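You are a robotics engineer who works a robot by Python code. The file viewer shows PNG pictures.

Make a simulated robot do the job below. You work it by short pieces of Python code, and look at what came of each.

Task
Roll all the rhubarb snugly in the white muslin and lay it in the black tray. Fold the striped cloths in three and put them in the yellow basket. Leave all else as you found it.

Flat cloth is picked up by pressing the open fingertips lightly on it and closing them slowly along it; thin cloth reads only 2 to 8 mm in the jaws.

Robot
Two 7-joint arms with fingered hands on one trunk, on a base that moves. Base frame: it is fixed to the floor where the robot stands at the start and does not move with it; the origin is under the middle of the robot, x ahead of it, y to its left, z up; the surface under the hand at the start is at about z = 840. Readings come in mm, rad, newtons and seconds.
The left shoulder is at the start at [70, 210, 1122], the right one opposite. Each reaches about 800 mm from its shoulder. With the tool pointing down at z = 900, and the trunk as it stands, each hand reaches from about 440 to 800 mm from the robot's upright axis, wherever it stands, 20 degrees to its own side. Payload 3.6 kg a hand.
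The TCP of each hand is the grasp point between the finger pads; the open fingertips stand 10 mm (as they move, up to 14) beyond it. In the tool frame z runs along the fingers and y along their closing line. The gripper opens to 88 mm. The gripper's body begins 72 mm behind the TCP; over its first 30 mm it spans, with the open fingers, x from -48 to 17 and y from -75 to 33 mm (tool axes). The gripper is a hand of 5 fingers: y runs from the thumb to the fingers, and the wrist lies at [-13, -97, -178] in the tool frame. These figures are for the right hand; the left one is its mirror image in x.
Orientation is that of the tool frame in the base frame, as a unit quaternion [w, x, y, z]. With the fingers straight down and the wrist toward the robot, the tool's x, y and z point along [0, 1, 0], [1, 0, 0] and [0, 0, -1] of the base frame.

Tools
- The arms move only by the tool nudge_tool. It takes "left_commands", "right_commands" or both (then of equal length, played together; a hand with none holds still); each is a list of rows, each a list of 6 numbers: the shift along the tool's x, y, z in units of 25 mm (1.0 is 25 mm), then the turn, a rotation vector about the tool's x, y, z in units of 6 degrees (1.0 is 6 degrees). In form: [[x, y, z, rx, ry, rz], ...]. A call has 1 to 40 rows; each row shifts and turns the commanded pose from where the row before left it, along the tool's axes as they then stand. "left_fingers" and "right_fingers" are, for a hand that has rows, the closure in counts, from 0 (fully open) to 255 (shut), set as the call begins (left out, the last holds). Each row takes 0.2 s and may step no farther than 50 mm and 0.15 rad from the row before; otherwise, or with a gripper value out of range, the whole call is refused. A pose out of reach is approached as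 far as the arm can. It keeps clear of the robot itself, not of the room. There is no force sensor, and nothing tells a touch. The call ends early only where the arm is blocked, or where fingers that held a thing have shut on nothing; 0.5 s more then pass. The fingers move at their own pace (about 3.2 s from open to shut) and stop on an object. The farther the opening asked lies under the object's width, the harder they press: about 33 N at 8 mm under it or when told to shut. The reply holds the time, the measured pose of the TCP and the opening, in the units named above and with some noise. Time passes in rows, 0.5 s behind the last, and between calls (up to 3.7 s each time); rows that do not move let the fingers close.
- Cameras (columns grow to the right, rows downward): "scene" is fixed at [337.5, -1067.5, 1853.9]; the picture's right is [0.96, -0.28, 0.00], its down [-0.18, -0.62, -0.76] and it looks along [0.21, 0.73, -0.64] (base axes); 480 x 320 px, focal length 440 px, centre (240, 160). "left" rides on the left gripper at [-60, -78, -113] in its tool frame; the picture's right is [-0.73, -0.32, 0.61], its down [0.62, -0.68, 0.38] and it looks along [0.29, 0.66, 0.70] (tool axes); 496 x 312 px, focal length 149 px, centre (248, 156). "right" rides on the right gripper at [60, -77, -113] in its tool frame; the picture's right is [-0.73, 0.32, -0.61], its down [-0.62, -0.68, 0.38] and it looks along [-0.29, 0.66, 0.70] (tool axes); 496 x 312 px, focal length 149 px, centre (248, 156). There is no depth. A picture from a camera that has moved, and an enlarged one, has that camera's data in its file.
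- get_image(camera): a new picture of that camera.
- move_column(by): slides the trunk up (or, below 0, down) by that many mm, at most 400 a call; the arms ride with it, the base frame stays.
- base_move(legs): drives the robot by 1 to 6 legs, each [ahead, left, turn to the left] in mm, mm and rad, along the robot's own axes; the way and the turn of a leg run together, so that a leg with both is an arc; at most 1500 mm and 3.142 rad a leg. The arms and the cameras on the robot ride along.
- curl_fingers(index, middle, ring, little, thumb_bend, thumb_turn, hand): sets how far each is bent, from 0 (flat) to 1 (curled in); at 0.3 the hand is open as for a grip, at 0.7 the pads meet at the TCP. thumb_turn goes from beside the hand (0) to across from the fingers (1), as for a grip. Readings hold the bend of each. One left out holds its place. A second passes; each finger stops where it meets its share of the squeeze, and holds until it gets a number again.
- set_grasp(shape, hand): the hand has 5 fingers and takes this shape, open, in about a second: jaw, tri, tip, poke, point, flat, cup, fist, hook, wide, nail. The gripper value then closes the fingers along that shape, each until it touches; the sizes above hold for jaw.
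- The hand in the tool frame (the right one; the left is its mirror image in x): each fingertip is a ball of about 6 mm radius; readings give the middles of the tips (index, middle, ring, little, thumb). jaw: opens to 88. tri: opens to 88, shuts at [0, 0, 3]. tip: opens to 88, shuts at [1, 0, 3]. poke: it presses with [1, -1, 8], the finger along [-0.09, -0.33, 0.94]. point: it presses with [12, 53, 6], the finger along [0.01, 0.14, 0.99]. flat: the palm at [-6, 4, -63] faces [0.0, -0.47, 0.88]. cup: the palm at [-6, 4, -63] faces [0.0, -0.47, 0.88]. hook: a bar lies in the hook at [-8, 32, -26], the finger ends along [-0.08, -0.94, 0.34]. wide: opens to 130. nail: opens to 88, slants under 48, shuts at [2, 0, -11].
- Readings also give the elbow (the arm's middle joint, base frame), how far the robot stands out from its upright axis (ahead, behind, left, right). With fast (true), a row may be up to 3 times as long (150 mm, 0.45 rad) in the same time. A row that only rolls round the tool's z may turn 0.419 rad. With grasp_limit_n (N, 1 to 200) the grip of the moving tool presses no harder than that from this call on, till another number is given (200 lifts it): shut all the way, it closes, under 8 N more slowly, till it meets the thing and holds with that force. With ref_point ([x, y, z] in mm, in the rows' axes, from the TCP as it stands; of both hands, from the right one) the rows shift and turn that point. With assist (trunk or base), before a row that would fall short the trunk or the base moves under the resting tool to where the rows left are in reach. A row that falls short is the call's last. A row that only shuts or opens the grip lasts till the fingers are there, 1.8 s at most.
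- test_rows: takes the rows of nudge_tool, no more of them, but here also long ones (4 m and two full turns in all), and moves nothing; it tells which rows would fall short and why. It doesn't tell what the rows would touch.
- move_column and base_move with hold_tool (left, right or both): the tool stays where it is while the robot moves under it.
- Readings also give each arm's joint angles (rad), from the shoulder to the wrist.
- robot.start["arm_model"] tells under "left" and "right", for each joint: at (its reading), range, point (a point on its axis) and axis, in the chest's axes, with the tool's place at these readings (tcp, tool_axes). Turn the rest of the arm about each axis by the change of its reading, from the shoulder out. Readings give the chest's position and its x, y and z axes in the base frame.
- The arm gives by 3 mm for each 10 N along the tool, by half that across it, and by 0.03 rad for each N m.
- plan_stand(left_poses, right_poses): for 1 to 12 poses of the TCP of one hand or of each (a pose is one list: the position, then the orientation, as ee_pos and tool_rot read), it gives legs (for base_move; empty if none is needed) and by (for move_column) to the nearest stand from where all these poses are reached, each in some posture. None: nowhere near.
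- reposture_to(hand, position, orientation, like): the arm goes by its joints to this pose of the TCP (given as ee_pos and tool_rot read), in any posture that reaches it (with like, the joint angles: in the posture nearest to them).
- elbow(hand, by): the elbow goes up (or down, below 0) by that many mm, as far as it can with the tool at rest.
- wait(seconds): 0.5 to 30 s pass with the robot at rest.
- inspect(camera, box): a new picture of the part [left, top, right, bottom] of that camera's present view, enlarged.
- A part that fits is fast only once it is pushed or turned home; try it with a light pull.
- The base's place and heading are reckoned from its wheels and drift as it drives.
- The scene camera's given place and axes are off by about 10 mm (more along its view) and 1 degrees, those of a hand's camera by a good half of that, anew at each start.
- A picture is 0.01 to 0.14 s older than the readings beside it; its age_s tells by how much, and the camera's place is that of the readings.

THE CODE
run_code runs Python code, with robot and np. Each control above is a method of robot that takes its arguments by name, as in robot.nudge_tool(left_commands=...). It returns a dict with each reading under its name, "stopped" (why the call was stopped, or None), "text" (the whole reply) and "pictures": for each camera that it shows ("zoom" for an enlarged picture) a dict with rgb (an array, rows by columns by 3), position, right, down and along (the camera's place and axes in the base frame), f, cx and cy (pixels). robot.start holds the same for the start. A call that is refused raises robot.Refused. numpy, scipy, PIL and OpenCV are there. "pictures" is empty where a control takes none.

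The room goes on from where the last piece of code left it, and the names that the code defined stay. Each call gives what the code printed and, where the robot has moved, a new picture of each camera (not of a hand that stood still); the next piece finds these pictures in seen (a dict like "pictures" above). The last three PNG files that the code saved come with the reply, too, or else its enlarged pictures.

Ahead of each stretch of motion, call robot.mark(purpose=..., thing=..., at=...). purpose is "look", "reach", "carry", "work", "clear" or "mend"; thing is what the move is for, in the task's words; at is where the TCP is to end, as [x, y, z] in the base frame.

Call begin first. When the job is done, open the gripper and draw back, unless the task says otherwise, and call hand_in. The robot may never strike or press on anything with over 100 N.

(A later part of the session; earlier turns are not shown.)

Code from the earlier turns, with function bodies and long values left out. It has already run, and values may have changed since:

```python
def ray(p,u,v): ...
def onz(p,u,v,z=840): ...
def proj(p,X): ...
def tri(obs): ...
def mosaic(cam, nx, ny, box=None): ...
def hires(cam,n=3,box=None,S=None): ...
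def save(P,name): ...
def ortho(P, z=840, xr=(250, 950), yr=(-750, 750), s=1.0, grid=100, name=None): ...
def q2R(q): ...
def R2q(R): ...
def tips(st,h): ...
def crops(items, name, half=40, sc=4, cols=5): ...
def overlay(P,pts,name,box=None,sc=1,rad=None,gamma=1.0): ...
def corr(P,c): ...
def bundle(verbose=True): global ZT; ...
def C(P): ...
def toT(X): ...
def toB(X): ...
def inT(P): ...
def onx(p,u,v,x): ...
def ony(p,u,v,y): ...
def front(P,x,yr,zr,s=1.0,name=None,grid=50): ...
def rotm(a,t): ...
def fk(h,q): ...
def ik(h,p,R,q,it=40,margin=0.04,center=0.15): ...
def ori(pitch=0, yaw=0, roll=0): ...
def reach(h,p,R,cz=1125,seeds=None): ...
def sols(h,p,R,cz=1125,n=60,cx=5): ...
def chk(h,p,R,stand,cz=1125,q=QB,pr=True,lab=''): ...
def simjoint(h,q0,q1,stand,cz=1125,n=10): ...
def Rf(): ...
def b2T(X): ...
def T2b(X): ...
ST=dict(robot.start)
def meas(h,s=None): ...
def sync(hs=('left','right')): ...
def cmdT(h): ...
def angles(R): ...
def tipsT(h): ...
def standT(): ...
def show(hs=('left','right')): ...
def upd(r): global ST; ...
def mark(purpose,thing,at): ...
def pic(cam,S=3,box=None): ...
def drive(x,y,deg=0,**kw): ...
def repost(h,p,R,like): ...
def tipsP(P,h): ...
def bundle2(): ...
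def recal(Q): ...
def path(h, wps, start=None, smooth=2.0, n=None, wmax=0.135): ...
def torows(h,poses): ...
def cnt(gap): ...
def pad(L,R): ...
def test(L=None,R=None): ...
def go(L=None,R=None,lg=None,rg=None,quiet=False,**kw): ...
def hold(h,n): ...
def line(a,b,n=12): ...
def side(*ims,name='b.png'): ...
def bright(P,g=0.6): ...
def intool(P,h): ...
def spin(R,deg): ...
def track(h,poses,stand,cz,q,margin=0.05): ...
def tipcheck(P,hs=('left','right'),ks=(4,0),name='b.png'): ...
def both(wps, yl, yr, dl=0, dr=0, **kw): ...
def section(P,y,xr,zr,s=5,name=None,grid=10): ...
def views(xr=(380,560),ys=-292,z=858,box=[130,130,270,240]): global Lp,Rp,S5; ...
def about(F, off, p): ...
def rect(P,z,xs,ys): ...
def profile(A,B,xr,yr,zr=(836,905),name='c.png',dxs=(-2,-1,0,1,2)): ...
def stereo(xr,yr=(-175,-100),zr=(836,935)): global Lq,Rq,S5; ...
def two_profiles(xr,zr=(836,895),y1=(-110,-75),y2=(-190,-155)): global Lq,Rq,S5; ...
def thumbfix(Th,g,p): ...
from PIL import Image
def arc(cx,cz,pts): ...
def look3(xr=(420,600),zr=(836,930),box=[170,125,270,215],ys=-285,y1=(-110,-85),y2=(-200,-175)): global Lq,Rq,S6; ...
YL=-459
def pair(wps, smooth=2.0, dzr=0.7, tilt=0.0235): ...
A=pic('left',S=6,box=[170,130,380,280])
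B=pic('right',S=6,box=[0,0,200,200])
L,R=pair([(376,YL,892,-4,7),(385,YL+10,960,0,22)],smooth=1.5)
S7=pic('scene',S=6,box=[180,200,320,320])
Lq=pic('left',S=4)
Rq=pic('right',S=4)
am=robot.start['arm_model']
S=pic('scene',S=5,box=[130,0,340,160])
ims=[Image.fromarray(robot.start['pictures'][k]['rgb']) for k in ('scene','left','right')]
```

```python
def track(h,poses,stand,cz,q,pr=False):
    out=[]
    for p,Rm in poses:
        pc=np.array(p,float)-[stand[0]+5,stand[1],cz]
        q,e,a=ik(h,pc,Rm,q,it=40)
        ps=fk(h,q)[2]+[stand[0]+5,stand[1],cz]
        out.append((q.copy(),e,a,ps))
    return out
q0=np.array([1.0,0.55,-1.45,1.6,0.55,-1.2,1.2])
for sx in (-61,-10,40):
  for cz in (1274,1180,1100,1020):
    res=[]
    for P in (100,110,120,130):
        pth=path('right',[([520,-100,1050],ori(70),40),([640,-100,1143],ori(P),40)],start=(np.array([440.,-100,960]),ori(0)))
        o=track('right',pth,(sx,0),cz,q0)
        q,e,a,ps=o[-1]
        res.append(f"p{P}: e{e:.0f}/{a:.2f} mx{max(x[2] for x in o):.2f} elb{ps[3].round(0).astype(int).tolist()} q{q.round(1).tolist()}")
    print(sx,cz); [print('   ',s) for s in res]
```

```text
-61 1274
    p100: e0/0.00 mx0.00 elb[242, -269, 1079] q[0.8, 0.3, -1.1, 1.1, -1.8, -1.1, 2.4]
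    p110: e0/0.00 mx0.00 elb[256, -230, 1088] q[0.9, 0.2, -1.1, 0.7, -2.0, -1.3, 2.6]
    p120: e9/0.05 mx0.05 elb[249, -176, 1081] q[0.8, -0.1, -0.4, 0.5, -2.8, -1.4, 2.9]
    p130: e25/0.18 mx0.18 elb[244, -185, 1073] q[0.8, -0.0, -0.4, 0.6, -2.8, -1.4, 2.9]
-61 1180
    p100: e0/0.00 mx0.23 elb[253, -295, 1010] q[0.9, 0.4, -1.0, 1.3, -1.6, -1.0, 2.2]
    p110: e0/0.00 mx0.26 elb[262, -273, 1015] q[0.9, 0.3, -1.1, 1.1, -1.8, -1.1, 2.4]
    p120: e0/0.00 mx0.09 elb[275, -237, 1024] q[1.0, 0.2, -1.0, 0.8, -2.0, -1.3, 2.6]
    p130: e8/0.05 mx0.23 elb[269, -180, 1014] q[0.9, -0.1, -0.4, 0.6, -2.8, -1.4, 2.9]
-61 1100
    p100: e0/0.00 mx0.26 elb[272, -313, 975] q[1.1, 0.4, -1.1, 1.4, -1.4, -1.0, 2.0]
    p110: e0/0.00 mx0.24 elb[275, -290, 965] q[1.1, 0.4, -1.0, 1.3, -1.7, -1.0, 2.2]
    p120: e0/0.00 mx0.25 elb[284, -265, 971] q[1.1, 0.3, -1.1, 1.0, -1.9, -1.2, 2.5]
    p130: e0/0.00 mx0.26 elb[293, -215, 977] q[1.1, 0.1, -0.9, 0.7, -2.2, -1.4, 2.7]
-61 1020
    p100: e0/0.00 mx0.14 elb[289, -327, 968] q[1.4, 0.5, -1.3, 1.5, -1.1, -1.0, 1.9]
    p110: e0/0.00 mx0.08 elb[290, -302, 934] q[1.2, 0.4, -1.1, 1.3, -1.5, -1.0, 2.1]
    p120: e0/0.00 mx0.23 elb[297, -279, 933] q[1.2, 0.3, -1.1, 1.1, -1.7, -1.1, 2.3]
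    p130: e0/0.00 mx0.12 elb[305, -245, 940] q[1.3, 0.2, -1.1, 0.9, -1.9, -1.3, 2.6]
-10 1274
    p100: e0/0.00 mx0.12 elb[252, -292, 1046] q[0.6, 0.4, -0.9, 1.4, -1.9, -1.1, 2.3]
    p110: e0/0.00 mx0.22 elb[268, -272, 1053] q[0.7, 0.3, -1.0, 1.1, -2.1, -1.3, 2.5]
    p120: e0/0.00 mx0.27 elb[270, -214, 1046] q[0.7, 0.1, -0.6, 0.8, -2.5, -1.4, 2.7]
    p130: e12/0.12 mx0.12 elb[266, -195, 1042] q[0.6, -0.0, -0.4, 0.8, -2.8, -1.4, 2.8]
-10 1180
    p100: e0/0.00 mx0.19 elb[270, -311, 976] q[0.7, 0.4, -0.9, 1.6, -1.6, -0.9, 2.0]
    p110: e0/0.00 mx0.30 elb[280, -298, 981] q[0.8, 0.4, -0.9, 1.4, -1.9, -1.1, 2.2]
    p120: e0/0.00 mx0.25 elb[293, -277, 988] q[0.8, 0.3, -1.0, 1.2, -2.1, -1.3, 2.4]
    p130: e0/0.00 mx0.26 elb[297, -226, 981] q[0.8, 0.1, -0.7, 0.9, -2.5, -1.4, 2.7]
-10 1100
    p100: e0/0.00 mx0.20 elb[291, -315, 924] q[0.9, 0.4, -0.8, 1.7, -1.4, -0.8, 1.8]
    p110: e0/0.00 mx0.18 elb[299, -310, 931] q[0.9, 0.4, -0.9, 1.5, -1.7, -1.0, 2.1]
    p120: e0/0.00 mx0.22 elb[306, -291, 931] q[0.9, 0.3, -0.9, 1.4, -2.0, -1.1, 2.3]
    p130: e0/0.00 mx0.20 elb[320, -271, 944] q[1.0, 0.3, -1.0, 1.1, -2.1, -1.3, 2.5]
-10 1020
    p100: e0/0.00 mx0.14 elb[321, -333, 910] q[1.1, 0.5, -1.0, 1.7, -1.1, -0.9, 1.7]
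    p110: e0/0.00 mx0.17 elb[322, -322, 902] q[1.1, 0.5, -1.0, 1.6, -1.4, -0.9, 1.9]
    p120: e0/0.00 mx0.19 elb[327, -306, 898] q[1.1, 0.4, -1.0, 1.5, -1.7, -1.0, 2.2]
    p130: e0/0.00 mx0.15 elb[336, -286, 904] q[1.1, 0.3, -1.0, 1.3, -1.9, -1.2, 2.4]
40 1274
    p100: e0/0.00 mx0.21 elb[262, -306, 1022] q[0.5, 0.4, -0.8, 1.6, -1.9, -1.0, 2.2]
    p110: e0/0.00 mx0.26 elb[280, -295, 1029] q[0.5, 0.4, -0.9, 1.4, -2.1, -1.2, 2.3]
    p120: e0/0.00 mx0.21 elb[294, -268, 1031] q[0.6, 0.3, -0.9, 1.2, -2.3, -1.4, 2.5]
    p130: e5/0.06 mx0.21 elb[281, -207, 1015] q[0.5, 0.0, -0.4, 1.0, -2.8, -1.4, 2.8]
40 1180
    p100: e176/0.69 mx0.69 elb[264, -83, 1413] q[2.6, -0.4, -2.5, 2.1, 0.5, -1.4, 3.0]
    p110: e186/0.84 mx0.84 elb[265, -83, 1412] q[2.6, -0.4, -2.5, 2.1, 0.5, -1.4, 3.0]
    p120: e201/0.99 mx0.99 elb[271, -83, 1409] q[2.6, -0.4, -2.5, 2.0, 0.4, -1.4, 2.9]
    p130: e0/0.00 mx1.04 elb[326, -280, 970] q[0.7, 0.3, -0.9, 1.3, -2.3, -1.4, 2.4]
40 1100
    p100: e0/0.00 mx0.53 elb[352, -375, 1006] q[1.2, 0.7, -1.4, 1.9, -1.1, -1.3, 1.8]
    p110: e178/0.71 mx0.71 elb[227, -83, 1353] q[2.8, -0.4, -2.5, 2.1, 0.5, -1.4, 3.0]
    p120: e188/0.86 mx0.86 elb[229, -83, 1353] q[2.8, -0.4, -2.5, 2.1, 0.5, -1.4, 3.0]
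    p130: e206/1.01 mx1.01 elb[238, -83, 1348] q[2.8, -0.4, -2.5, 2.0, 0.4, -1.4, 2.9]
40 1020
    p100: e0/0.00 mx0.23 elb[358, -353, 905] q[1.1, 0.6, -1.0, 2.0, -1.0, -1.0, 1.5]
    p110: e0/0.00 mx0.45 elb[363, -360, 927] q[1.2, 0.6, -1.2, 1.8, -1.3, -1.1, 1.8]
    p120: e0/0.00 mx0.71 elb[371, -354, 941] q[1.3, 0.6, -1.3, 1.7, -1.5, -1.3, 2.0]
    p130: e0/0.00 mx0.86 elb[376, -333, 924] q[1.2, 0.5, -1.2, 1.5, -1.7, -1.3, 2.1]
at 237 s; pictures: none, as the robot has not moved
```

```python
def okpose(h,p,Rm,sx,cz,q):
    pc=np.array(p,float)-[sx+5,0,cz]
    q,e,a=ik(h,pc,Rm,q,it=80); ps=fk(h,q)[2]+[sx+5,0,cz]
    return f"e{e:.0f}/{a:.2f} q6 {q[5]:.2f} elbz{ps[3][2]:.0f}"
qh=np.array([1.0,0.25,-1.0,0.9,-2.0,-1.3,2.6]); qm=np.array([0.7,0.7,-1.55,2.0,-0.6,-1.3,1.7])
for sx in (-61,-90):
 for cz in (1274,1230,1200,1170):
    print(sx,cz)
    for lab,p,P,q in (('hem115',[640,-105,1143],115,qh),('hem120',[640,-105,1143],120,qh),('hem125',[640,-105,1143],125,qh),('top',[430,-105,1330],85,qh),('lay',[580,-105,1120],60,qm),('relA',[300,-105,862],40,qm),('relA2',[340,-105,862],40,qm),('pinch',[450,-105,849],0,q0),('lift',[450,-105,1070],20,q0),('lift0',[450,-105,1070],0,q0),('bask0',[370,-105,990],0,q0),('bask',[500,-105,865],-25,q0)):
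        print('    ',lab,okpose('right',p,ori(P),sx,cz,q),end=';')
    print()
```

```text
-61 1274
     hem115 e0/0.00 q6 -1.37 elbz1086;     hem120 e9/0.05 q6 -1.37 elbz1081;     hem125 e17/0.11 q6 -1.37 elbz1076;     top e0/0.00 q6 -1.13 elbz1059;     lay e0/0.00 q6 -1.13 elbz1130;     relA e0/0.00 q6 -1.29 elbz1023;     relA2 e0/0.00 q6 -1.30 elbz1029;     pinch e0/0.00 q6 -1.14 elbz1108;     lift e0/0.00 q6 -1.37 elbz1293;     lift0 e0/0.00 q6 -1.35 elbz1276;     bask0 e0/0.00 q6 -1.36 elbz1258;     bask e0/0.00 q6 -1.20 elbz1142;
-61 1230
     hem115 e0/0.00 q6 -1.34 elbz1056;     hem120 e0/0.00 q6 -1.37 elbz1052;     hem125 e8/0.05 q6 -1.37 elbz1047;     top e0/0.00 q6 -1.21 elbz1042;     lay e0/0.00 q6 -1.15 elbz1104;     relA e0/0.00 q6 -1.29 elbz982;     relA2 e0/0.00 q6 -1.32 elbz991;     pinch e0/0.00 q6 -1.23 elbz1084;     lift e0/0.00 q6 -1.37 elbz1277;     lift0 e0/0.00 q6 -1.34 elbz1274;     bask0 e0/0.00 q6 -1.37 elbz1251;     bask e0/0.00 q6 -1.29 elbz1119;
-61 1200
     hem115 e0/0.00 q6 -1.27 elbz1030;     hem120 e0/0.00 q6 -1.37 elbz1036;     hem125 e3/0.02 q6 -1.37 elbz1029;     top e0/0.00 q6 -1.28 elbz1038;     lay e0/0.00 q6 -1.17 elbz1087;     relA e0/0.00 q6 -1.32 elbz955;     relA2 e0/0.00 q6 -1.32 elbz960;     pinch e0/0.00 q6 -1.28 elbz1068;     lift e0/0.00 q6 -1.36 elbz1267;     lift0 e0/0.00 q6 -1.35 elbz1263;     bask0 e0/0.00 q6 -1.36 elbz1246;     bask e0/0.00 q6 -1.34 elbz1105;
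-61 1170
     hem115 e0/0.00 q6 -1.20 elbz1007;     hem120 e0/0.00 q6 -1.32 elbz1015;     hem125 e0/0.00 q6 -1.37 elbz1013;     top e0/0.00 q6 -1.33 elbz1036;     lay e0/0.00 q6 -1.19 elbz1071;     relA e0/0.00 q6 -1.30 elbz921;     relA2 e0/0.00 q6 -1.33 elbz928;     pinch e0/0.00 q6 -1.34 elbz1053;     lift e0/0.00 q6 -1.36 elbz1256;     lift0 e0/0.00 q6 -1.33 elbz1261;     bask0 e0/0.00 q6 -1.35 elbz1241;     bask e0/0.00 q6 -1.36 elbz1098;
-90 1274
     hem115 e58/0.30 q6 -1.37 elbz1106;     hem120 e21/0.09 q6 -1.37 elbz1102;     hem125 e30/0.15 q6 -1.37 elbz1095;     top e0/0.00 q6 -1.07 elbz1066;     lay e0/0.00 q6 -1.06 elbz1134;     relA e0/0.00 q6 -1.30 elbz1027;     relA2 e0/0.00 q6 -1.29 elbz1036;     pinch e0/0.00 q6 -1.09 elbz1110;     lift e0/0.00 q6 -1.37 elbz1242;     lift0 e0/0.00 q6 -1.35 elbz1258;     bask0 e0/0.00 q6 -1.37 elbz1229;     bask e0/0.00 q6 -1.17 elbz1146;
-90 1230
     hem115 e0/0.00 q6 -1.37 elbz1088;     hem120 e57/0.30 q6 -1.37 elbz1078;     hem125 e20/0.09 q6 -1.37 elbz1068;     top e0/0.00 q6 -1.14 elbz1049;     lay e0/0.00 q6 -1.08 elbz1109;     relA e0/0.00 q6 -1.32 elbz988;     relA2 e0/0.00 q6 -1.33 elbz1001;     pinch e0/0.00 q6 -1.18 elbz1086;     lift e0/0.00 q6 -1.37 elbz1241;     lift0 e0/0.00 q6 -1.34 elbz1256;     bask0 e0/0.00 q6 -1.36 elbz1232;     bask e0/0.00 q6 -1.26 elbz1122;
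-90 1200
     hem115 e0/0.00 q6 -1.33 elbz1056;     hem120 e57/0.30 q6 -1.37 elbz1060;     hem125 e14/0.06 q6 -1.37 elbz1052;     top e0/0.00 q6 -1.20 elbz1043;     lay e0/0.00 q6 -1.10 elbz1092;     relA e0/0.00 q6 -1.32 elbz958;     relA2 e0/0.00 q6 -1.33 elbz970;     pinch e0/0.00 q6 -1.23 elbz1070;     lift e0/0.00 q6 -1.36 elbz1238;     lift0 e0/0.00 q6 -1.33 elbz1254;     bask0 e0/0.00 q6 -1.34 elbz1232;     bask e0/0.00 q6 -1.31 elbz1107;
-90 1170
     hem115 e0/0.00 q6 -1.25 elbz1029;     hem120 e0/0.00 q6 -1.37 elbz1042;     hem125 e8/0.03 q6 -1.37 elbz1038;     top e0/0.00 q6 -1.25 elbz1040;     lay e0/0.00 q6 -1.11 elbz1075;     relA e0/0.00 q6 -1.32 elbz925;     relA2 e0/0.00 q6 -1.32 elbz935;     pinch e0/0.00 q6 -1.28 elbz1055;     lift e0/0.00 q6 -1.35 elbz1232;     lift0 e0/0.00 q6 -1.35 elbz1242;     bask0 e0/0.00 q6 -1.36 elbz1222;     bask e0/0.00 q6 -1.36 elbz1094;
at 237 s; pictures: none, as the robot has not moved
```

```python
def two(wl,wr,smooth=2.0,n=None):
    L=path('left',wl,smooth=smooth,n=n); R=path('right',wr,smooth=smooth,n=max(len(L),n or 0))
    if len(R)!=len(L): L=path('left',wl,smooth=smooth,n=len(R))
    return L,R
for P in (110,114,118):
    L,R=two([([480,-340,1010],ori(50),36),([585,-255,1105],ori(P),36),([640,-255,1143],ori(P),20)],[([480,-545,1010],ori(50),36),([585,-462,1105],ori(P),36),([640,-462,1143],ori(P),20)])
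    r=test(L,R)
```

```text
TEST 20 rows: left hand would fall short: row 6, 7, 8, 9, 10, 11, 12, 13, 14, 15, 16 (row 6: joint 3, 6 at its end (1 is at the shoulder); short by 23.0 mm and 0.14 rad; another posture of the arm reaches the last pose; with assist the robot looks for a place from which the rows are in reach)
left fingertips at the last pose, as now bent (base frame): [[677.0, -14.0, 1184.0], [672.0, 0.0, 1183.0], [664.0, 11.0, 1183.0], [648.0, 19.0, 1179.0], [701.0, 1.0, 1104.0]]
right fingertips at the last pose, as now bent (base frame): [[748.0, -197.0, 1184.0], [753.0, -211.0, 1184.0], [755.0, -224.0, 1183.0], [748.0, -241.0, 1179.0], [777.0, -192.0, 1104.0]]
TEST 21 rows: left hand would fall short: row 6, 7, 8, 9, 10, 11, 12, 13, 14, 15, 16, 17 (row 6: joint 3, 6 at its end (1 is at the shoulder); short by 19.0 mm and 0.122 rad; another posture of the arm reaches the last pose; with assist the robot looks for a place from which the rows are in reach)
left fingertips at the last pose, as now bent (base frame): [[674.0, -15.0, 1183.0], [669.0, 0.0, 1182.0], [662.0, 11.0, 1181.0], [645.0, 18.0, 1177.0], [704.0, 2.0, 1105.0]]
right fingertips at the last pose, as now bent (base frame): [[745.0, -198.0, 1183.0], [751.0, -212.0, 1183.0], [753.0, -226.0, 1182.0], [746.0, -242.0, 1178.0], [779.0, -191.0, 1106.0]]
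TEST 21 rows: left hand would fall short: row 6, 7, 8, 9, 10, 11, 12, 13, 14, 15, 16, 17 (row 6: joint 3, 6 at its end (1 is at the shoulder); short by 23.0 mm and 0.14 rad; the last pose is in reach with the trunk moved by -100.0 mm; with assist the robot looks for a place from which the rows are in reach)
right hand would fall short: row 18, 19, 20 (row 18: joint 5, 6 at its end (1 is at the shoulder); short by 15.0 mm and 0.017 rad; the last pose is in reach with the trunk moved by -150.0 mm; with assist the robot looks for a place from which the rows are in reach)
left fingertips at the last pose, as now bent (base frame): [[672.0, -16.0, 1182.0], [667.0, -1.0, 1181.0], [659.0, 10.0, 1180.0], [643.0, 17.0, 1175.0], [706.0, 3.0, 1106.0]]
right fingertips at the last pose, as now bent (base frame): [[743.0, -199.0, 1182.0], [748.0, -213.0, 1182.0], [750.0, -226.0, 1181.0], [744.0, -243.0, 1175.0], [
at 237 s; pictures: scene
```

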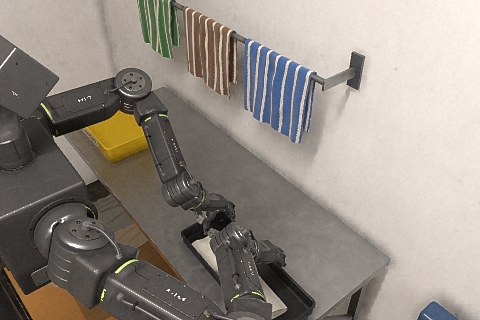

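```python
def tq(L=None,R=None):
    L,R=pad(L,R); kw={}
    if L: kw['left_commands']=torows('left',L)[0]
    if R: kw['right_commands']=torows('right',R)[0]
    t=robot.test_rows(**kw)['text']
    return ' | '.join(l[:230] for l in t.split('\n') if 'fingertips' not in l)
for mid in ([([500,-300,950],ori(10),36),([540,-255,990],ori(60),36)],
            [([540,-280,950],ori(5),36),([570,-255,1000],ori(60),36)],
            [([470,-250,940],ori(5),36),([520,-245,980],ori(60),36)],
            [([560,-330,960],ori(25),36),([580,-280,1020],ori(70),36)]):
    L=path('left',mid+[([585,-255,1105],ori(113),36),([640,-255,1143],ori(113),20)])
    print(len(L),tq(L))
R=path('right',[([480,-545,1010],ori(50),36),([585,-462,1105],ori(114),36),([640,-462,1143],ori(114),20)]); print(tq(None,R))
```

```text
24 every row is in reach
26 every row is in reach
26 every row is in reach
23 every row is in reach
right hand would fall short: row 15, 16, 17, 18, 19, 20, 21 (row 15: the arm would meet the other arm; short by 19.0 mm and 0.122 rad; the last pose is in reach with the trunk moved by -100.0 mm; with assist the robot looks for a
at 237 s; pictures: scene
```

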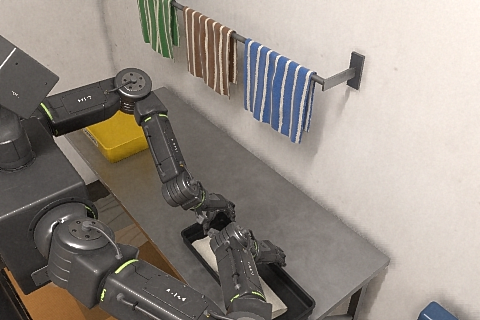

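```python
L,R=two([([555,-330,968],ori(25),38),([578,-280,1030],ori(70),38),([582,-255,1125],ori(113),38)],[([555,-535,968],ori(25),38),([578,-487,1030],ori(70),38),([582,-462,1125],ori(113),38)],smooth=3)
t=tq(L,R); print(len(L),t)
if t.startswith('every'):
    mark('reach','blue striped cloth',[640,-462,1143])
    go(L,R,lg=44,rg=44)
    print(tipsT('left').round(1)); print(tipsT('right').round(1))
    Lq=pic('left',S=3); Rq=pic('right',S=3)
    Image.fromarray(Lq['rgb']).save('a.png'); Image.fromarray(Rq['rgb']).save('b.png')
    S6=pic('scene',S=5,box=[200,60,360,200]); Image.fromarray(S6['rgb']).save('c.png')
```

```text
20 every row is in reach
left T [ 581.4 -253.3 1125.4] pyr [112.9  -0.2  -0.4] cmd-meas [ 0.6 -1.7 -0.4] 0.007 gap 43.7 q [ 0.74  0.36 -1.1   1.08 -2.   -1.41  2.52] elb [ 218.  -94. 1060.]
right T [ 581.8 -460.4 1125.4] pyr [113.2   0.1  -0.1] cmd-meas [ 0.2 -1.6 -0.4] 0.005 gap 43.2 q [ 0.76  0.21 -1.12  0.99 -2.04 -1.42  2.47] elb [ 228. -635. 1058.]
t 242.1 stand [ -62.6 -382.7   -0.3] chest z 1274.0 stopped None
[[ 574.1 -258.  1153.5]
 [ 572.4 -243.  1152.4]
 [ 570.7 -230.5 1151.5]
 [ 560.7 -216.9 1148.5]
 [ 595.  -253.4 1099.2]]
[[ 574.5 -454.7 1152.8]
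 [ 574.2 -469.5 1152. ]
 [ 571.1 -482.6 1150.5]
 [ 561.5 -496.6 1149.4]
 [ 595.9 -460.  1100.3]]
at 242 s; pictures: scene, right, left, a.png, b.png, c.png
```

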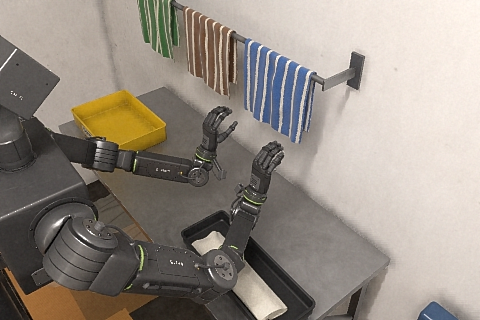

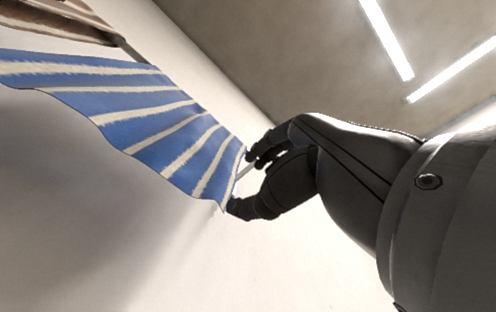

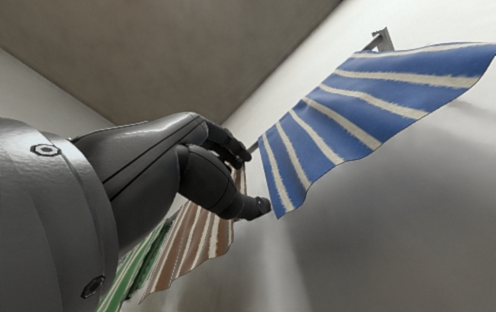

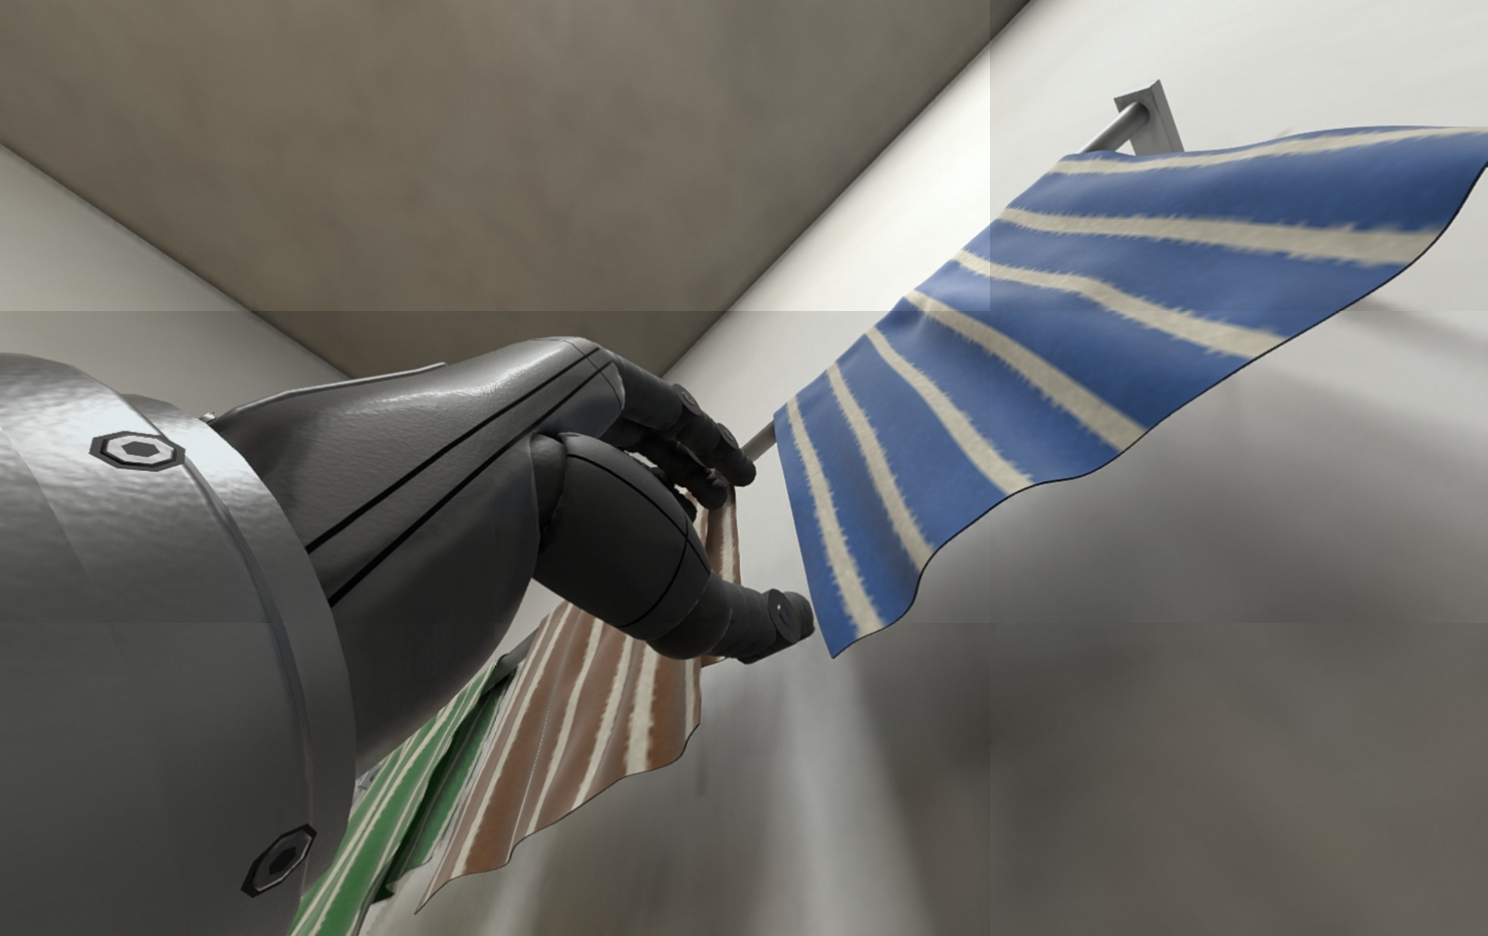

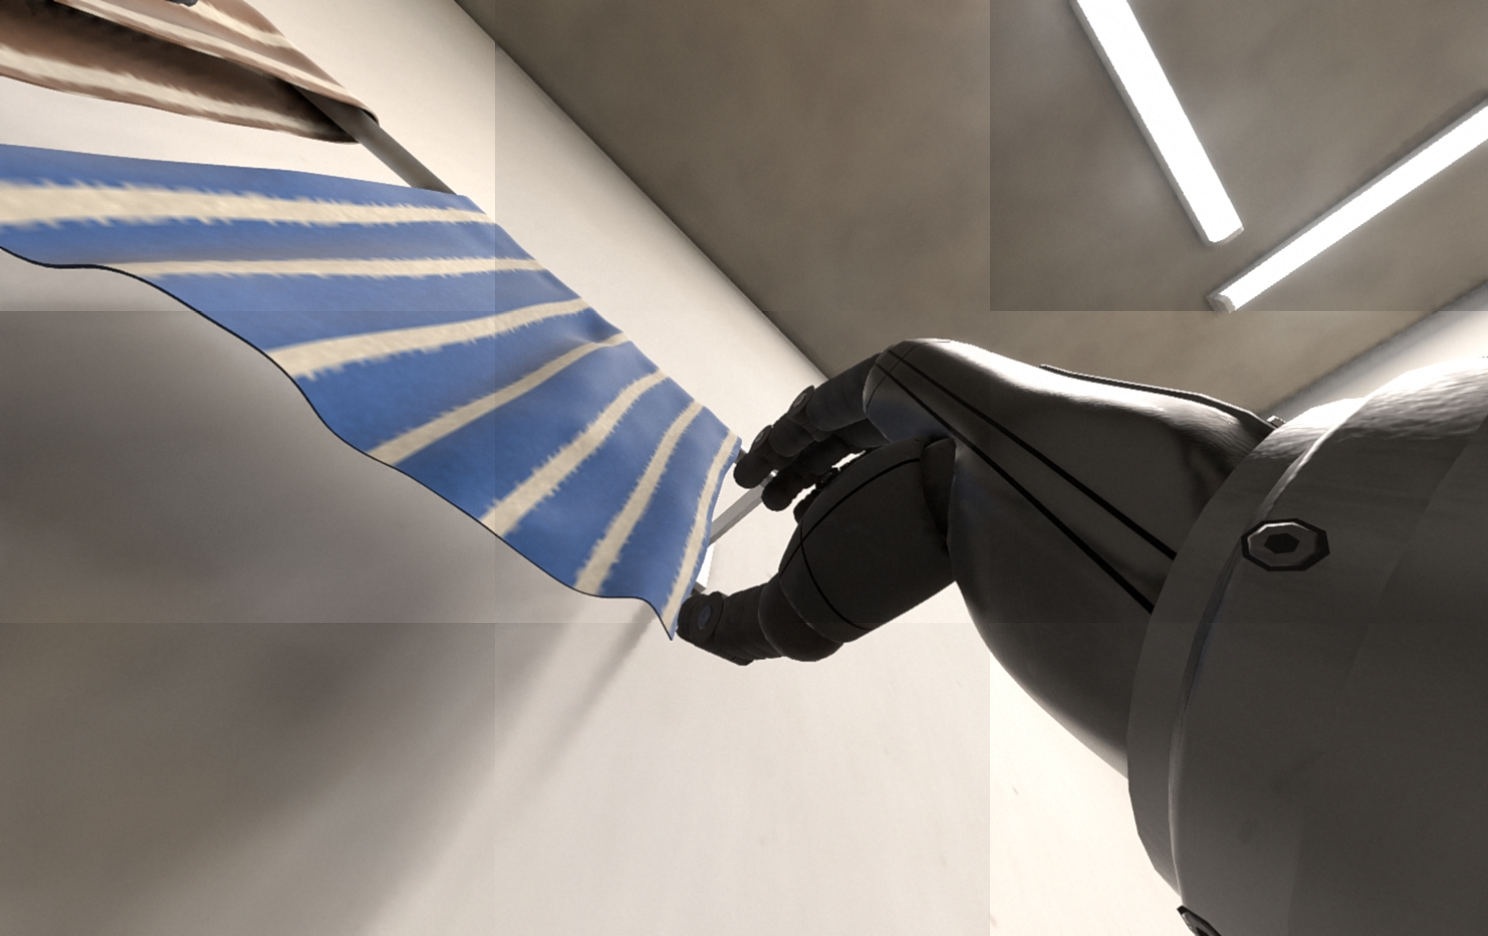

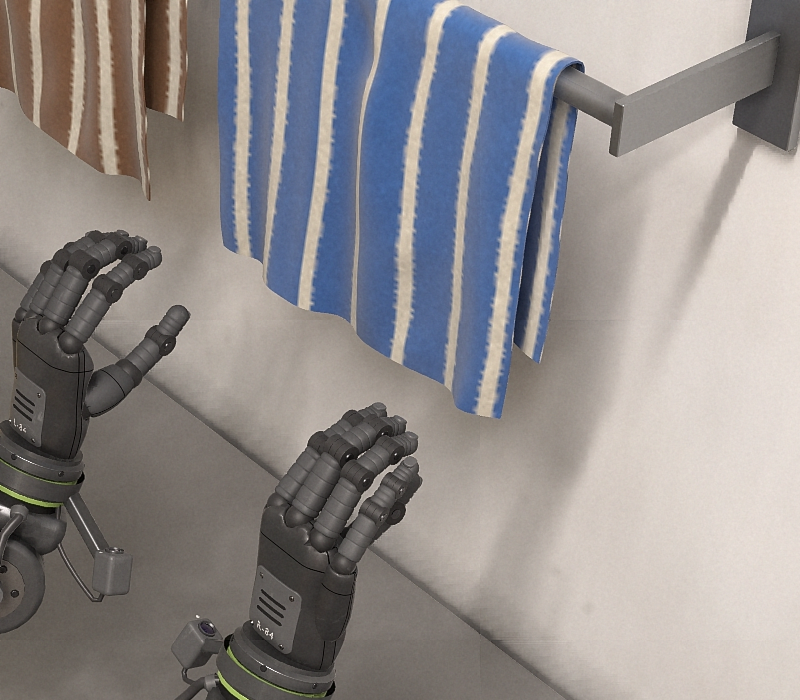

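```python
pts={'cl':[(Lq,835,657),(S6,222,246)],'s1':[(Lq,868,635),(S6,243,255)],'s2':[(Lq,927,563),(Rq,128,273),(S6,266,282)],'s3':[(Lq,1020,490),(Rq,283,365),(S6,305,308)],
's4':[(Lq,1133,440),(Rq,380,461),(S6,354,331)],'s5':[(Lq,1268,352),(Rq,494,528),(S6,396,362)],'s6':[(Lq,1425,250),(Rq,586,590),(S6,448,388)],'s7':[(Rq,668,622),(S6,484,416)],'cr':[(Rq,672,639),(S6,501,418)]}
prev=None
for k,o in pts.items():
    X,e=tri(o); X2=tri([a for a in o if a[0] is not S6])[0] if len(o)==3 else None
    print(k,X.round(1),e,None if X2 is None else X2.round(1),None if prev is None else round(np.linalg.norm(X-prev),1)); prev=X
S7=pic('scene',S=6,box=[175,205,320,320]); Image.fromarray(S7['rgb']).save('a.png')
S8=pic('scene',S=6,box=[235,275,305,320]); Image.fromarray(S8['rgb']).resize((1050,675),Image.BICUBIC).save('b.png')
```

```text
cl [ 640.  -238.  1123.3] [1.4, 1.4] None None
s1 [ 642.1 -253.8 1124.4] [0.1, 0.1] None 15.9
s2 [ 631.9 -288.1 1127.5] [0.8, 0.9, 0.4] [ 634.5 -286.9 1129.9] 36.0
s3 [ 630.5 -325.4 1129.4] [0.9, 0.8, 0.5] [ 632.9 -324.8 1131.9] 37.3
s4 [ 639.1 -359.  1128. ] [1.7, 1.3, 0.8] [ 642.6 -358.9 1131.3] 34.7
s5 [ 637.8 -397.  1128. ] [2.0, 1.8, 0.9] [ 643.3 -398.6 1133. ] 38.1
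s6 [ 641.  -436.1 1130.4] [1.6, 1.4, 0.7] [ 645.8 -438.8 1134.6] 39.2
s7 [ 634.7 -470.6 1133.4] [0.4, 0.4] None 35.2
cr [ 640.9 -477.5 1133.1] [0.5, 0.5] None 9.3
at 242 s; pictures: a.png, b.png
```

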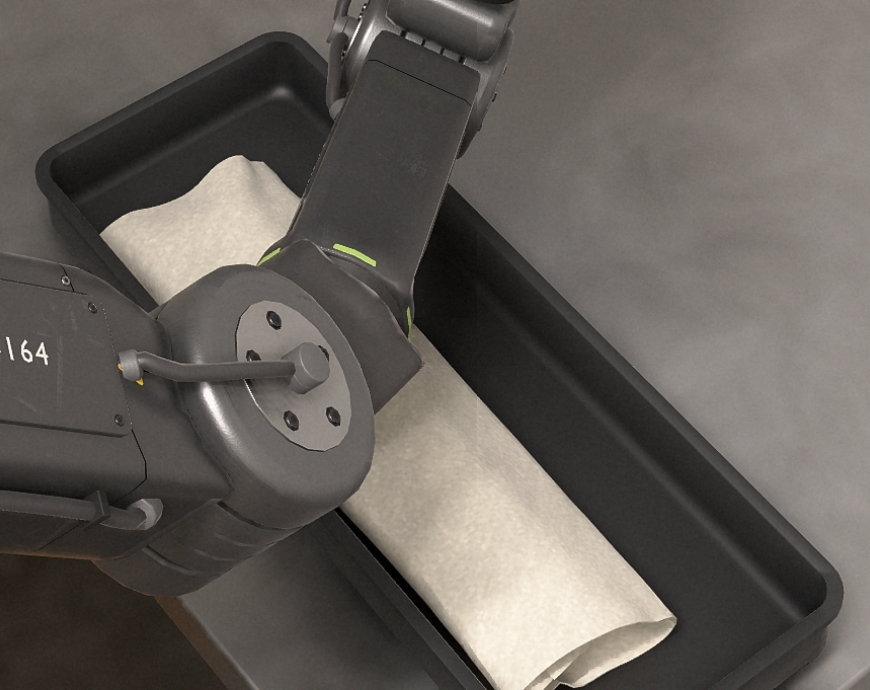

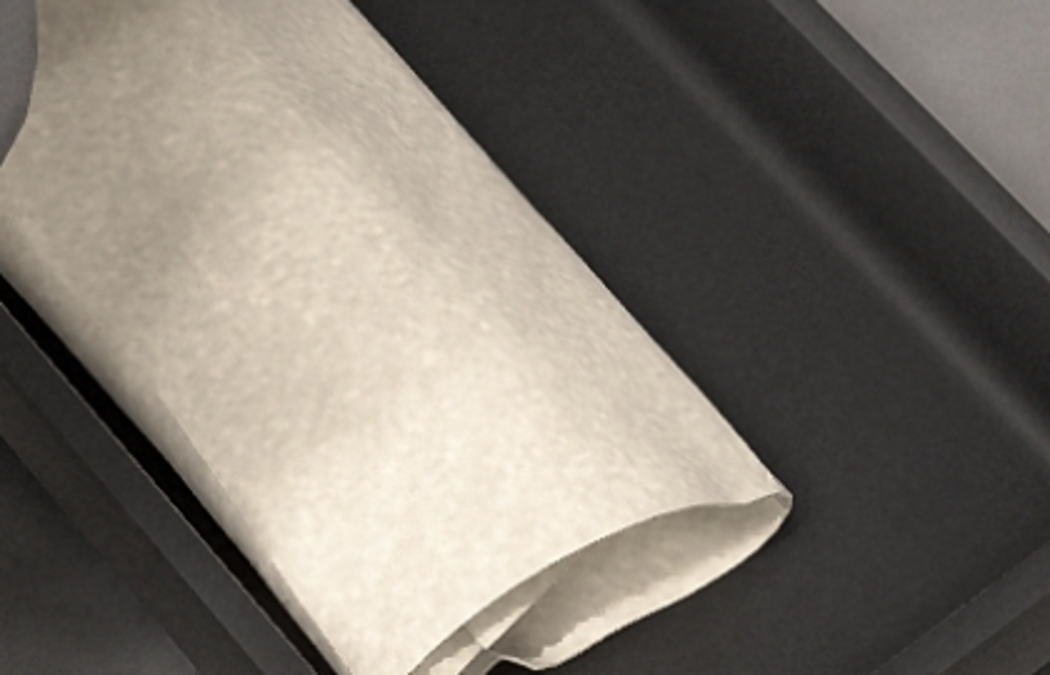

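```python
def hem_in(Hl,Hr,P=113,ahead=5):
    # thumbs pass under the hem, fingertips come up to the cloth's face
    L,R=two([([Hl[0]-22,Hl[1],Hl[2]+13],ori(P),22),([Hl[0]+ahead,Hl[1],Hl[2]+17],ori(P),14)],[([Hr[0]-22,Hr[1],Hr[2]+13],ori(P),22),([Hr[0]+ahead,Hr[1],Hr[2]+17],ori(P),14)],smooth=1.5)
    return L,R
Hl=np.array([642,-259,1125.]); Hr=np.array([633,-467,1133.])
L,R=hem_in(Hl,Hr); t=tq(L,R); print(t)
if t.startswith('every'):
    go(L,R); print(tipsT('left').round(1)); print(tipsT('right').round(1))
    def closeups(S=4):
        global A,B
        A=pic('left',S=S,box=[190,90,370,250]); B=pic('right',S=S,box=[126,90,306,250])
        side(Image.fromarray(bright(A,0.8)['rgb'] if isinstance(bright(A,0.8),dict) else A['rgb']),Image.fromarray(bright(B,0.8)['rgb'] if isinstance(bright(B,0.8),dict) else B['rgb']),name='b.png')
    closeups()
    S6=pic('scene',S=6,box=[220,85,330,170]); Image.fromarray(S6['rgb']).save('c.png')
```

```text
every row is in reach
left T [ 646.9 -257.7 1141.6] pyr [113.   -0.2  -0.3] cmd-meas [ 0.1 -1.3  0.4] 0.007 gap 43.7 q [ 0.9   0.12 -0.99  0.59 -2.13 -1.4   2.78] elb [ 259. -163. 1092.]
right T [ 638.2 -465.8 1150.2] pyr [113.2   0.1  -0.1] cmd-meas [-0.2 -1.2 -0.2] 0.005 gap 43.2 q [ 0.9   0.06 -1.04  0.63 -2.09 -1.4   2.66] elb [ 258. -591. 1092.]
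t 243.8 stand [ -62.6 -382.7   -0.3] chest z 1274.2 stopped None
[[ 639.6 -262.4 1169.7]
 [ 637.9 -247.4 1168.6]
 [ 636.2 -234.9 1167.7]
 [ 626.2 -221.3 1164.7]
 [ 660.6 -257.8 1115.4]]
[[ 630.9 -460.1 1177.6]
 [ 630.7 -474.9 1176.8]
 [ 627.5 -488.  1175.3]
 [ 617.9 -502.  1174.2]
 [ 652.4 -465.5 1125.1]]
at 244 s; pictures: scene, right, left, b.png, c.png
```

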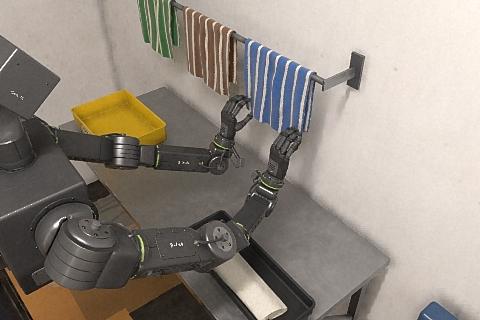

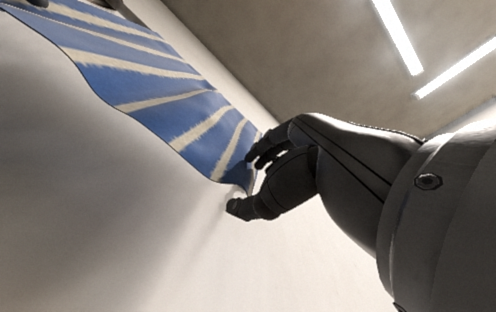

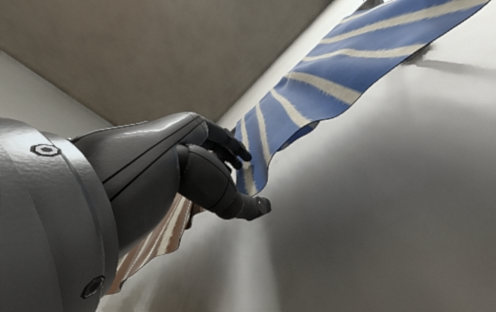

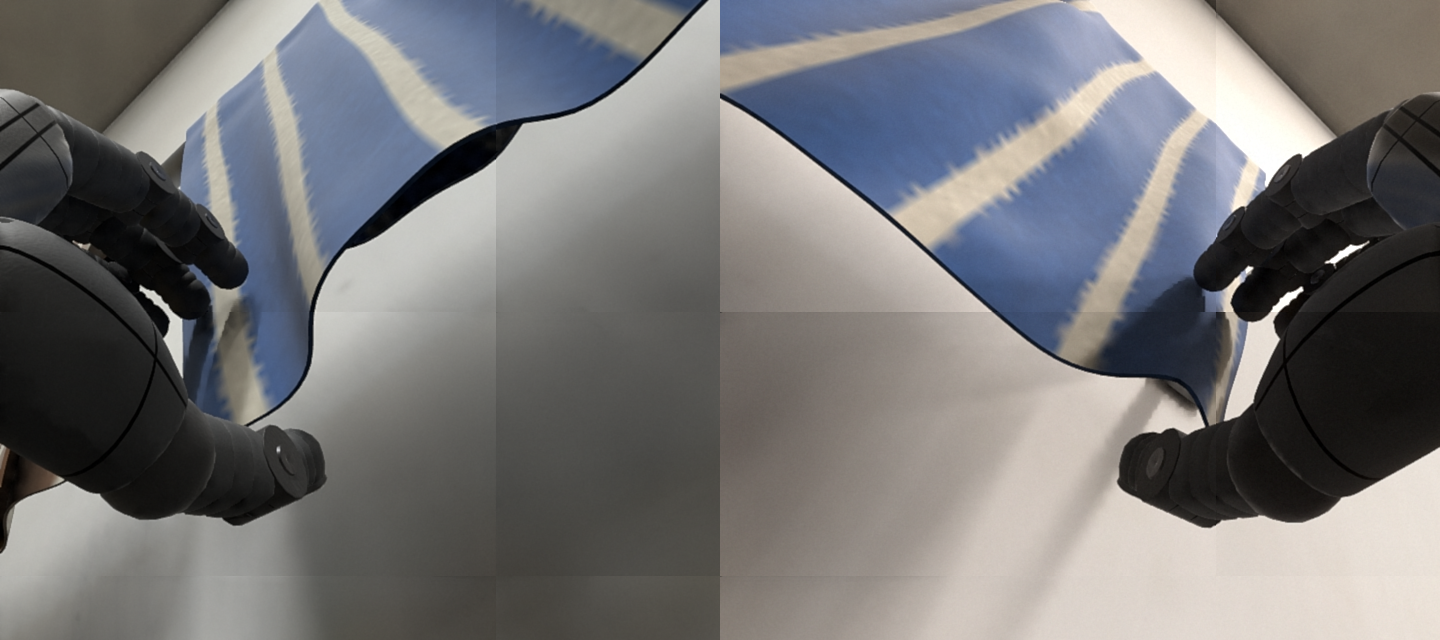

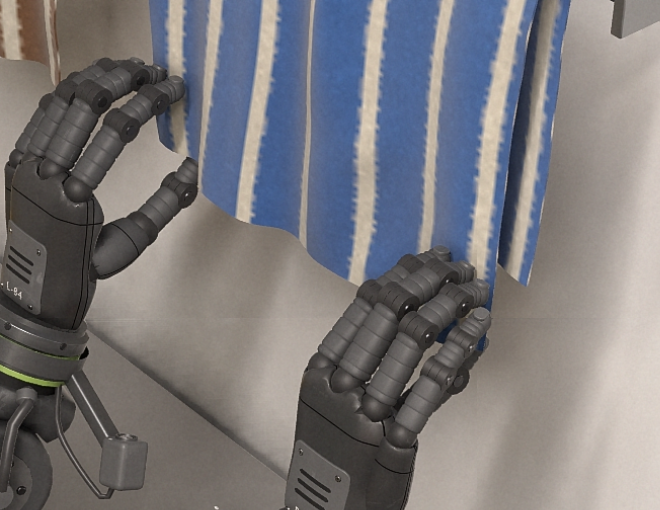

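```python
def hem_close(N=12):
    pl,Rl=cmdT('left'); pr,Rr=cmdT('right')
    L=path('left',[(pl+[-9,0,4],None,1.6),('hold',3)],smooth=1); R=path('right',[(pr+[-9,0,4],None,1.6),('hold',3)],smooth=1)
    go(L,R,lg=0,rg=0,grasp_limit_n=N)
    print(ST['left_fingertips'],ST['right_fingertips'])
hem_close(); closeups()
S6=pic('scene',S=6,box=[220,85,330,170]); Image.fromarray(S6['rgb']).save('c.png')
```

```text
left T [ 638.  -257.4 1146. ] pyr [112.9  -0.2  -0.4] cmd-meas [-0.  -1.6 -0. ] 0.007 gap 0.0 q [ 0.86  0.18 -0.98  0.73 -2.12 -1.36  2.71] elb [ 250. -146. 1083.]
right T [ 628.9 -465.1 1154.2] pyr [113.2   0.1  -0.1] cmd-meas [ 0.1 -1.9 -0.2] 0.005 gap 0.0 q [ 0.87  0.11 -1.03  0.76 -2.08 -1.37  2.6 ] elb [ 252. -607. 1083.]
t 248.2 stand [ -62.6 -382.7   -0.3] chest z 1274.2 stopped None
[[-4.0, -0.2, 3.3], [9.7, 2.5, 3.7], [23.0, -2.3, -0.5], [35.0, -0.3, -10.1], [3.9, -6.3, 3.4]] [[4.3, 2.1, 2.9], [-9.4, 1.9, 4.1], [-23.1, -1.3, -0.3], [-35.7, -0.4, -10.1], [-0.5, -7.2, 2.5]]
at 248 s; pictures: scene, right, left, b.png, c.png
```

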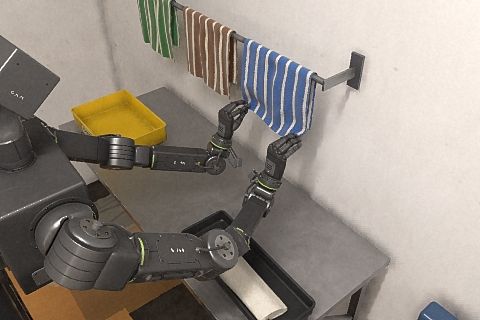

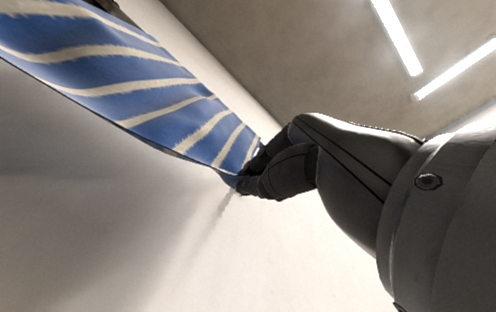

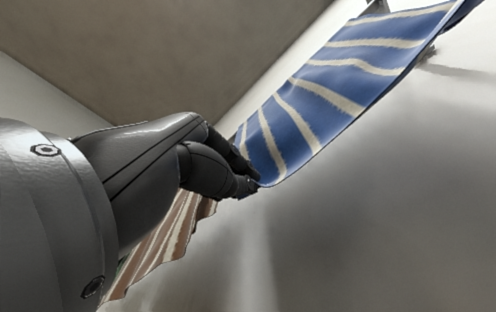

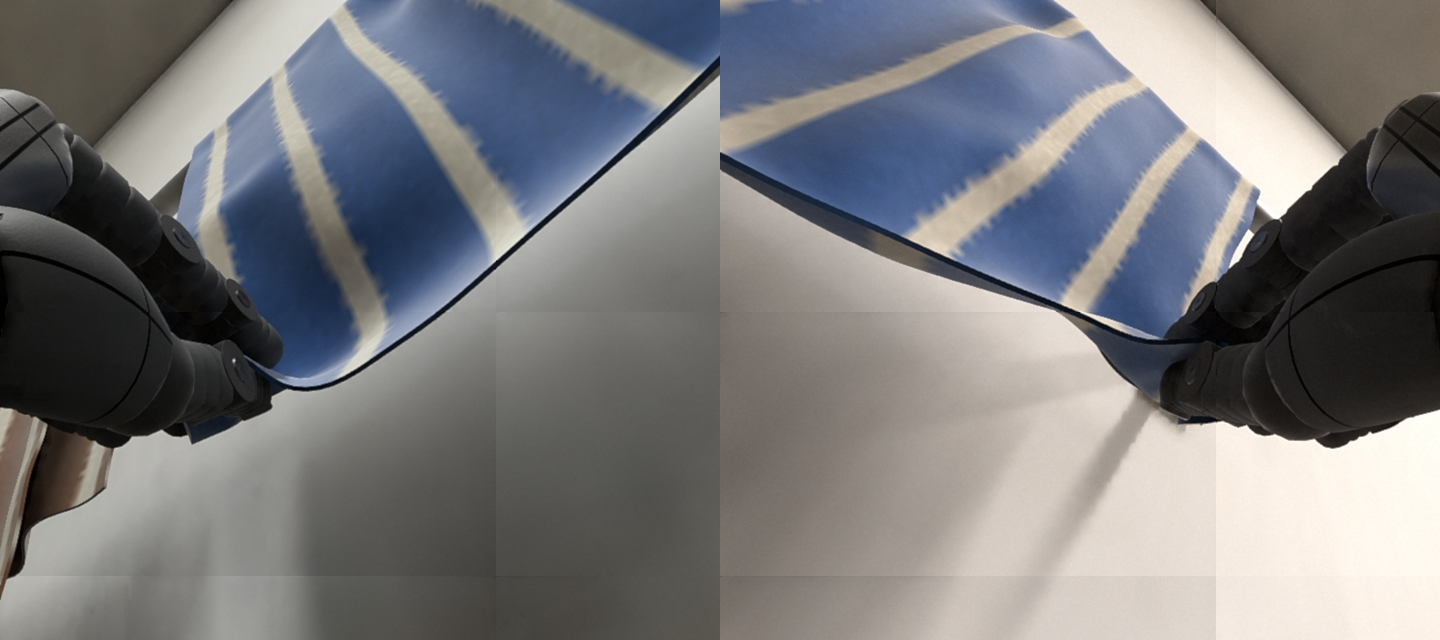

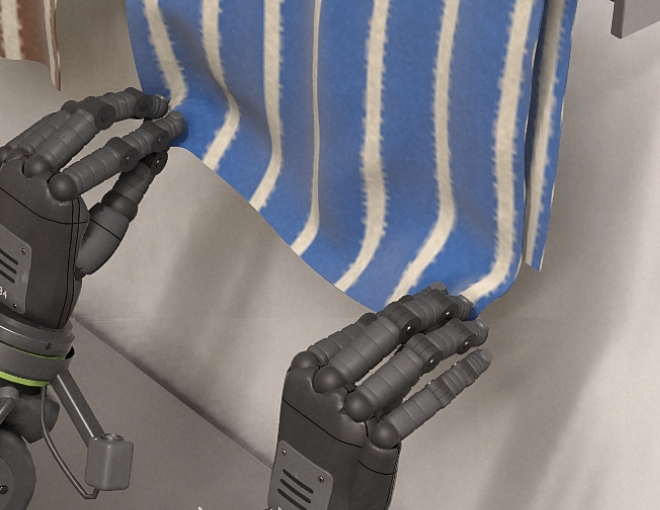

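```python
yc=-361; hw=107
W=[(590,1170,110,20),(520,1290,104,36),(450,1440,100,40),(385,1560,98,36)]
L,R=two([([x,yc+hw,z],ori(p),v) for x,z,p,v in W],[([x,yc-hw,z],ori(p),v) for x,z,p,v in W],smooth=2.5)
t=tq(L,R); print(len(L),t)
if t.startswith('every'):
    mark('carry','blue striped cloth',[385,yc-hw,1560])
    go(L[:7],R[:7]); Lrest,Rrest=L[7:],R[7:]
    print(ST['left_fingertips'],ST['right_fingertips'])
    closeups()
    S6=pic('scene',S=5,box=[170,10,340,170]); Image.fromarray(S6['rgb']).save('c.png')
```

```text
17 every row is in reach
left T [ 533.4 -252.3 1265.3] pyr [105.2  -0.2  -0.2] cmd-meas [ 1.4 -1.7 -0.2] 0.005 gap 0.0 q [ 0.57  0.5  -0.74  1.84 -1.74 -0.87  2.  ] elb [ 178.  -46. 1049.]
right T [ 528.7 -466.5 1277. ] pyr [104.6   0.1  -0.2] cmd-meas [-0.1 -1.5 -0.7] 0.005 gap 0.0 q [ 0.64  0.39 -0.82  1.83 -1.68 -0.89  1.83] elb [ 198. -693. 1049.]
t 250.3 stand [ -62.6 -382.7   -0.3] chest z 1274.5 stopped None
[[-4.0, -0.2, 3.3], [9.7, 2.5, 3.7], [23.0, -2.3, -0.5], [35.0, -0.3, -10.1], [3.9, -6.3, 3.4]] [[4.3, 2.1, 2.9], [-9.4, 1.9, 4.1], [-23.1, -1.3, -0.3], [-35.7, -0.4, -10.1], [-0.5, -7.2, 2.5]]
at 250 s; pictures: scene, right, left, b.png, c.png
```

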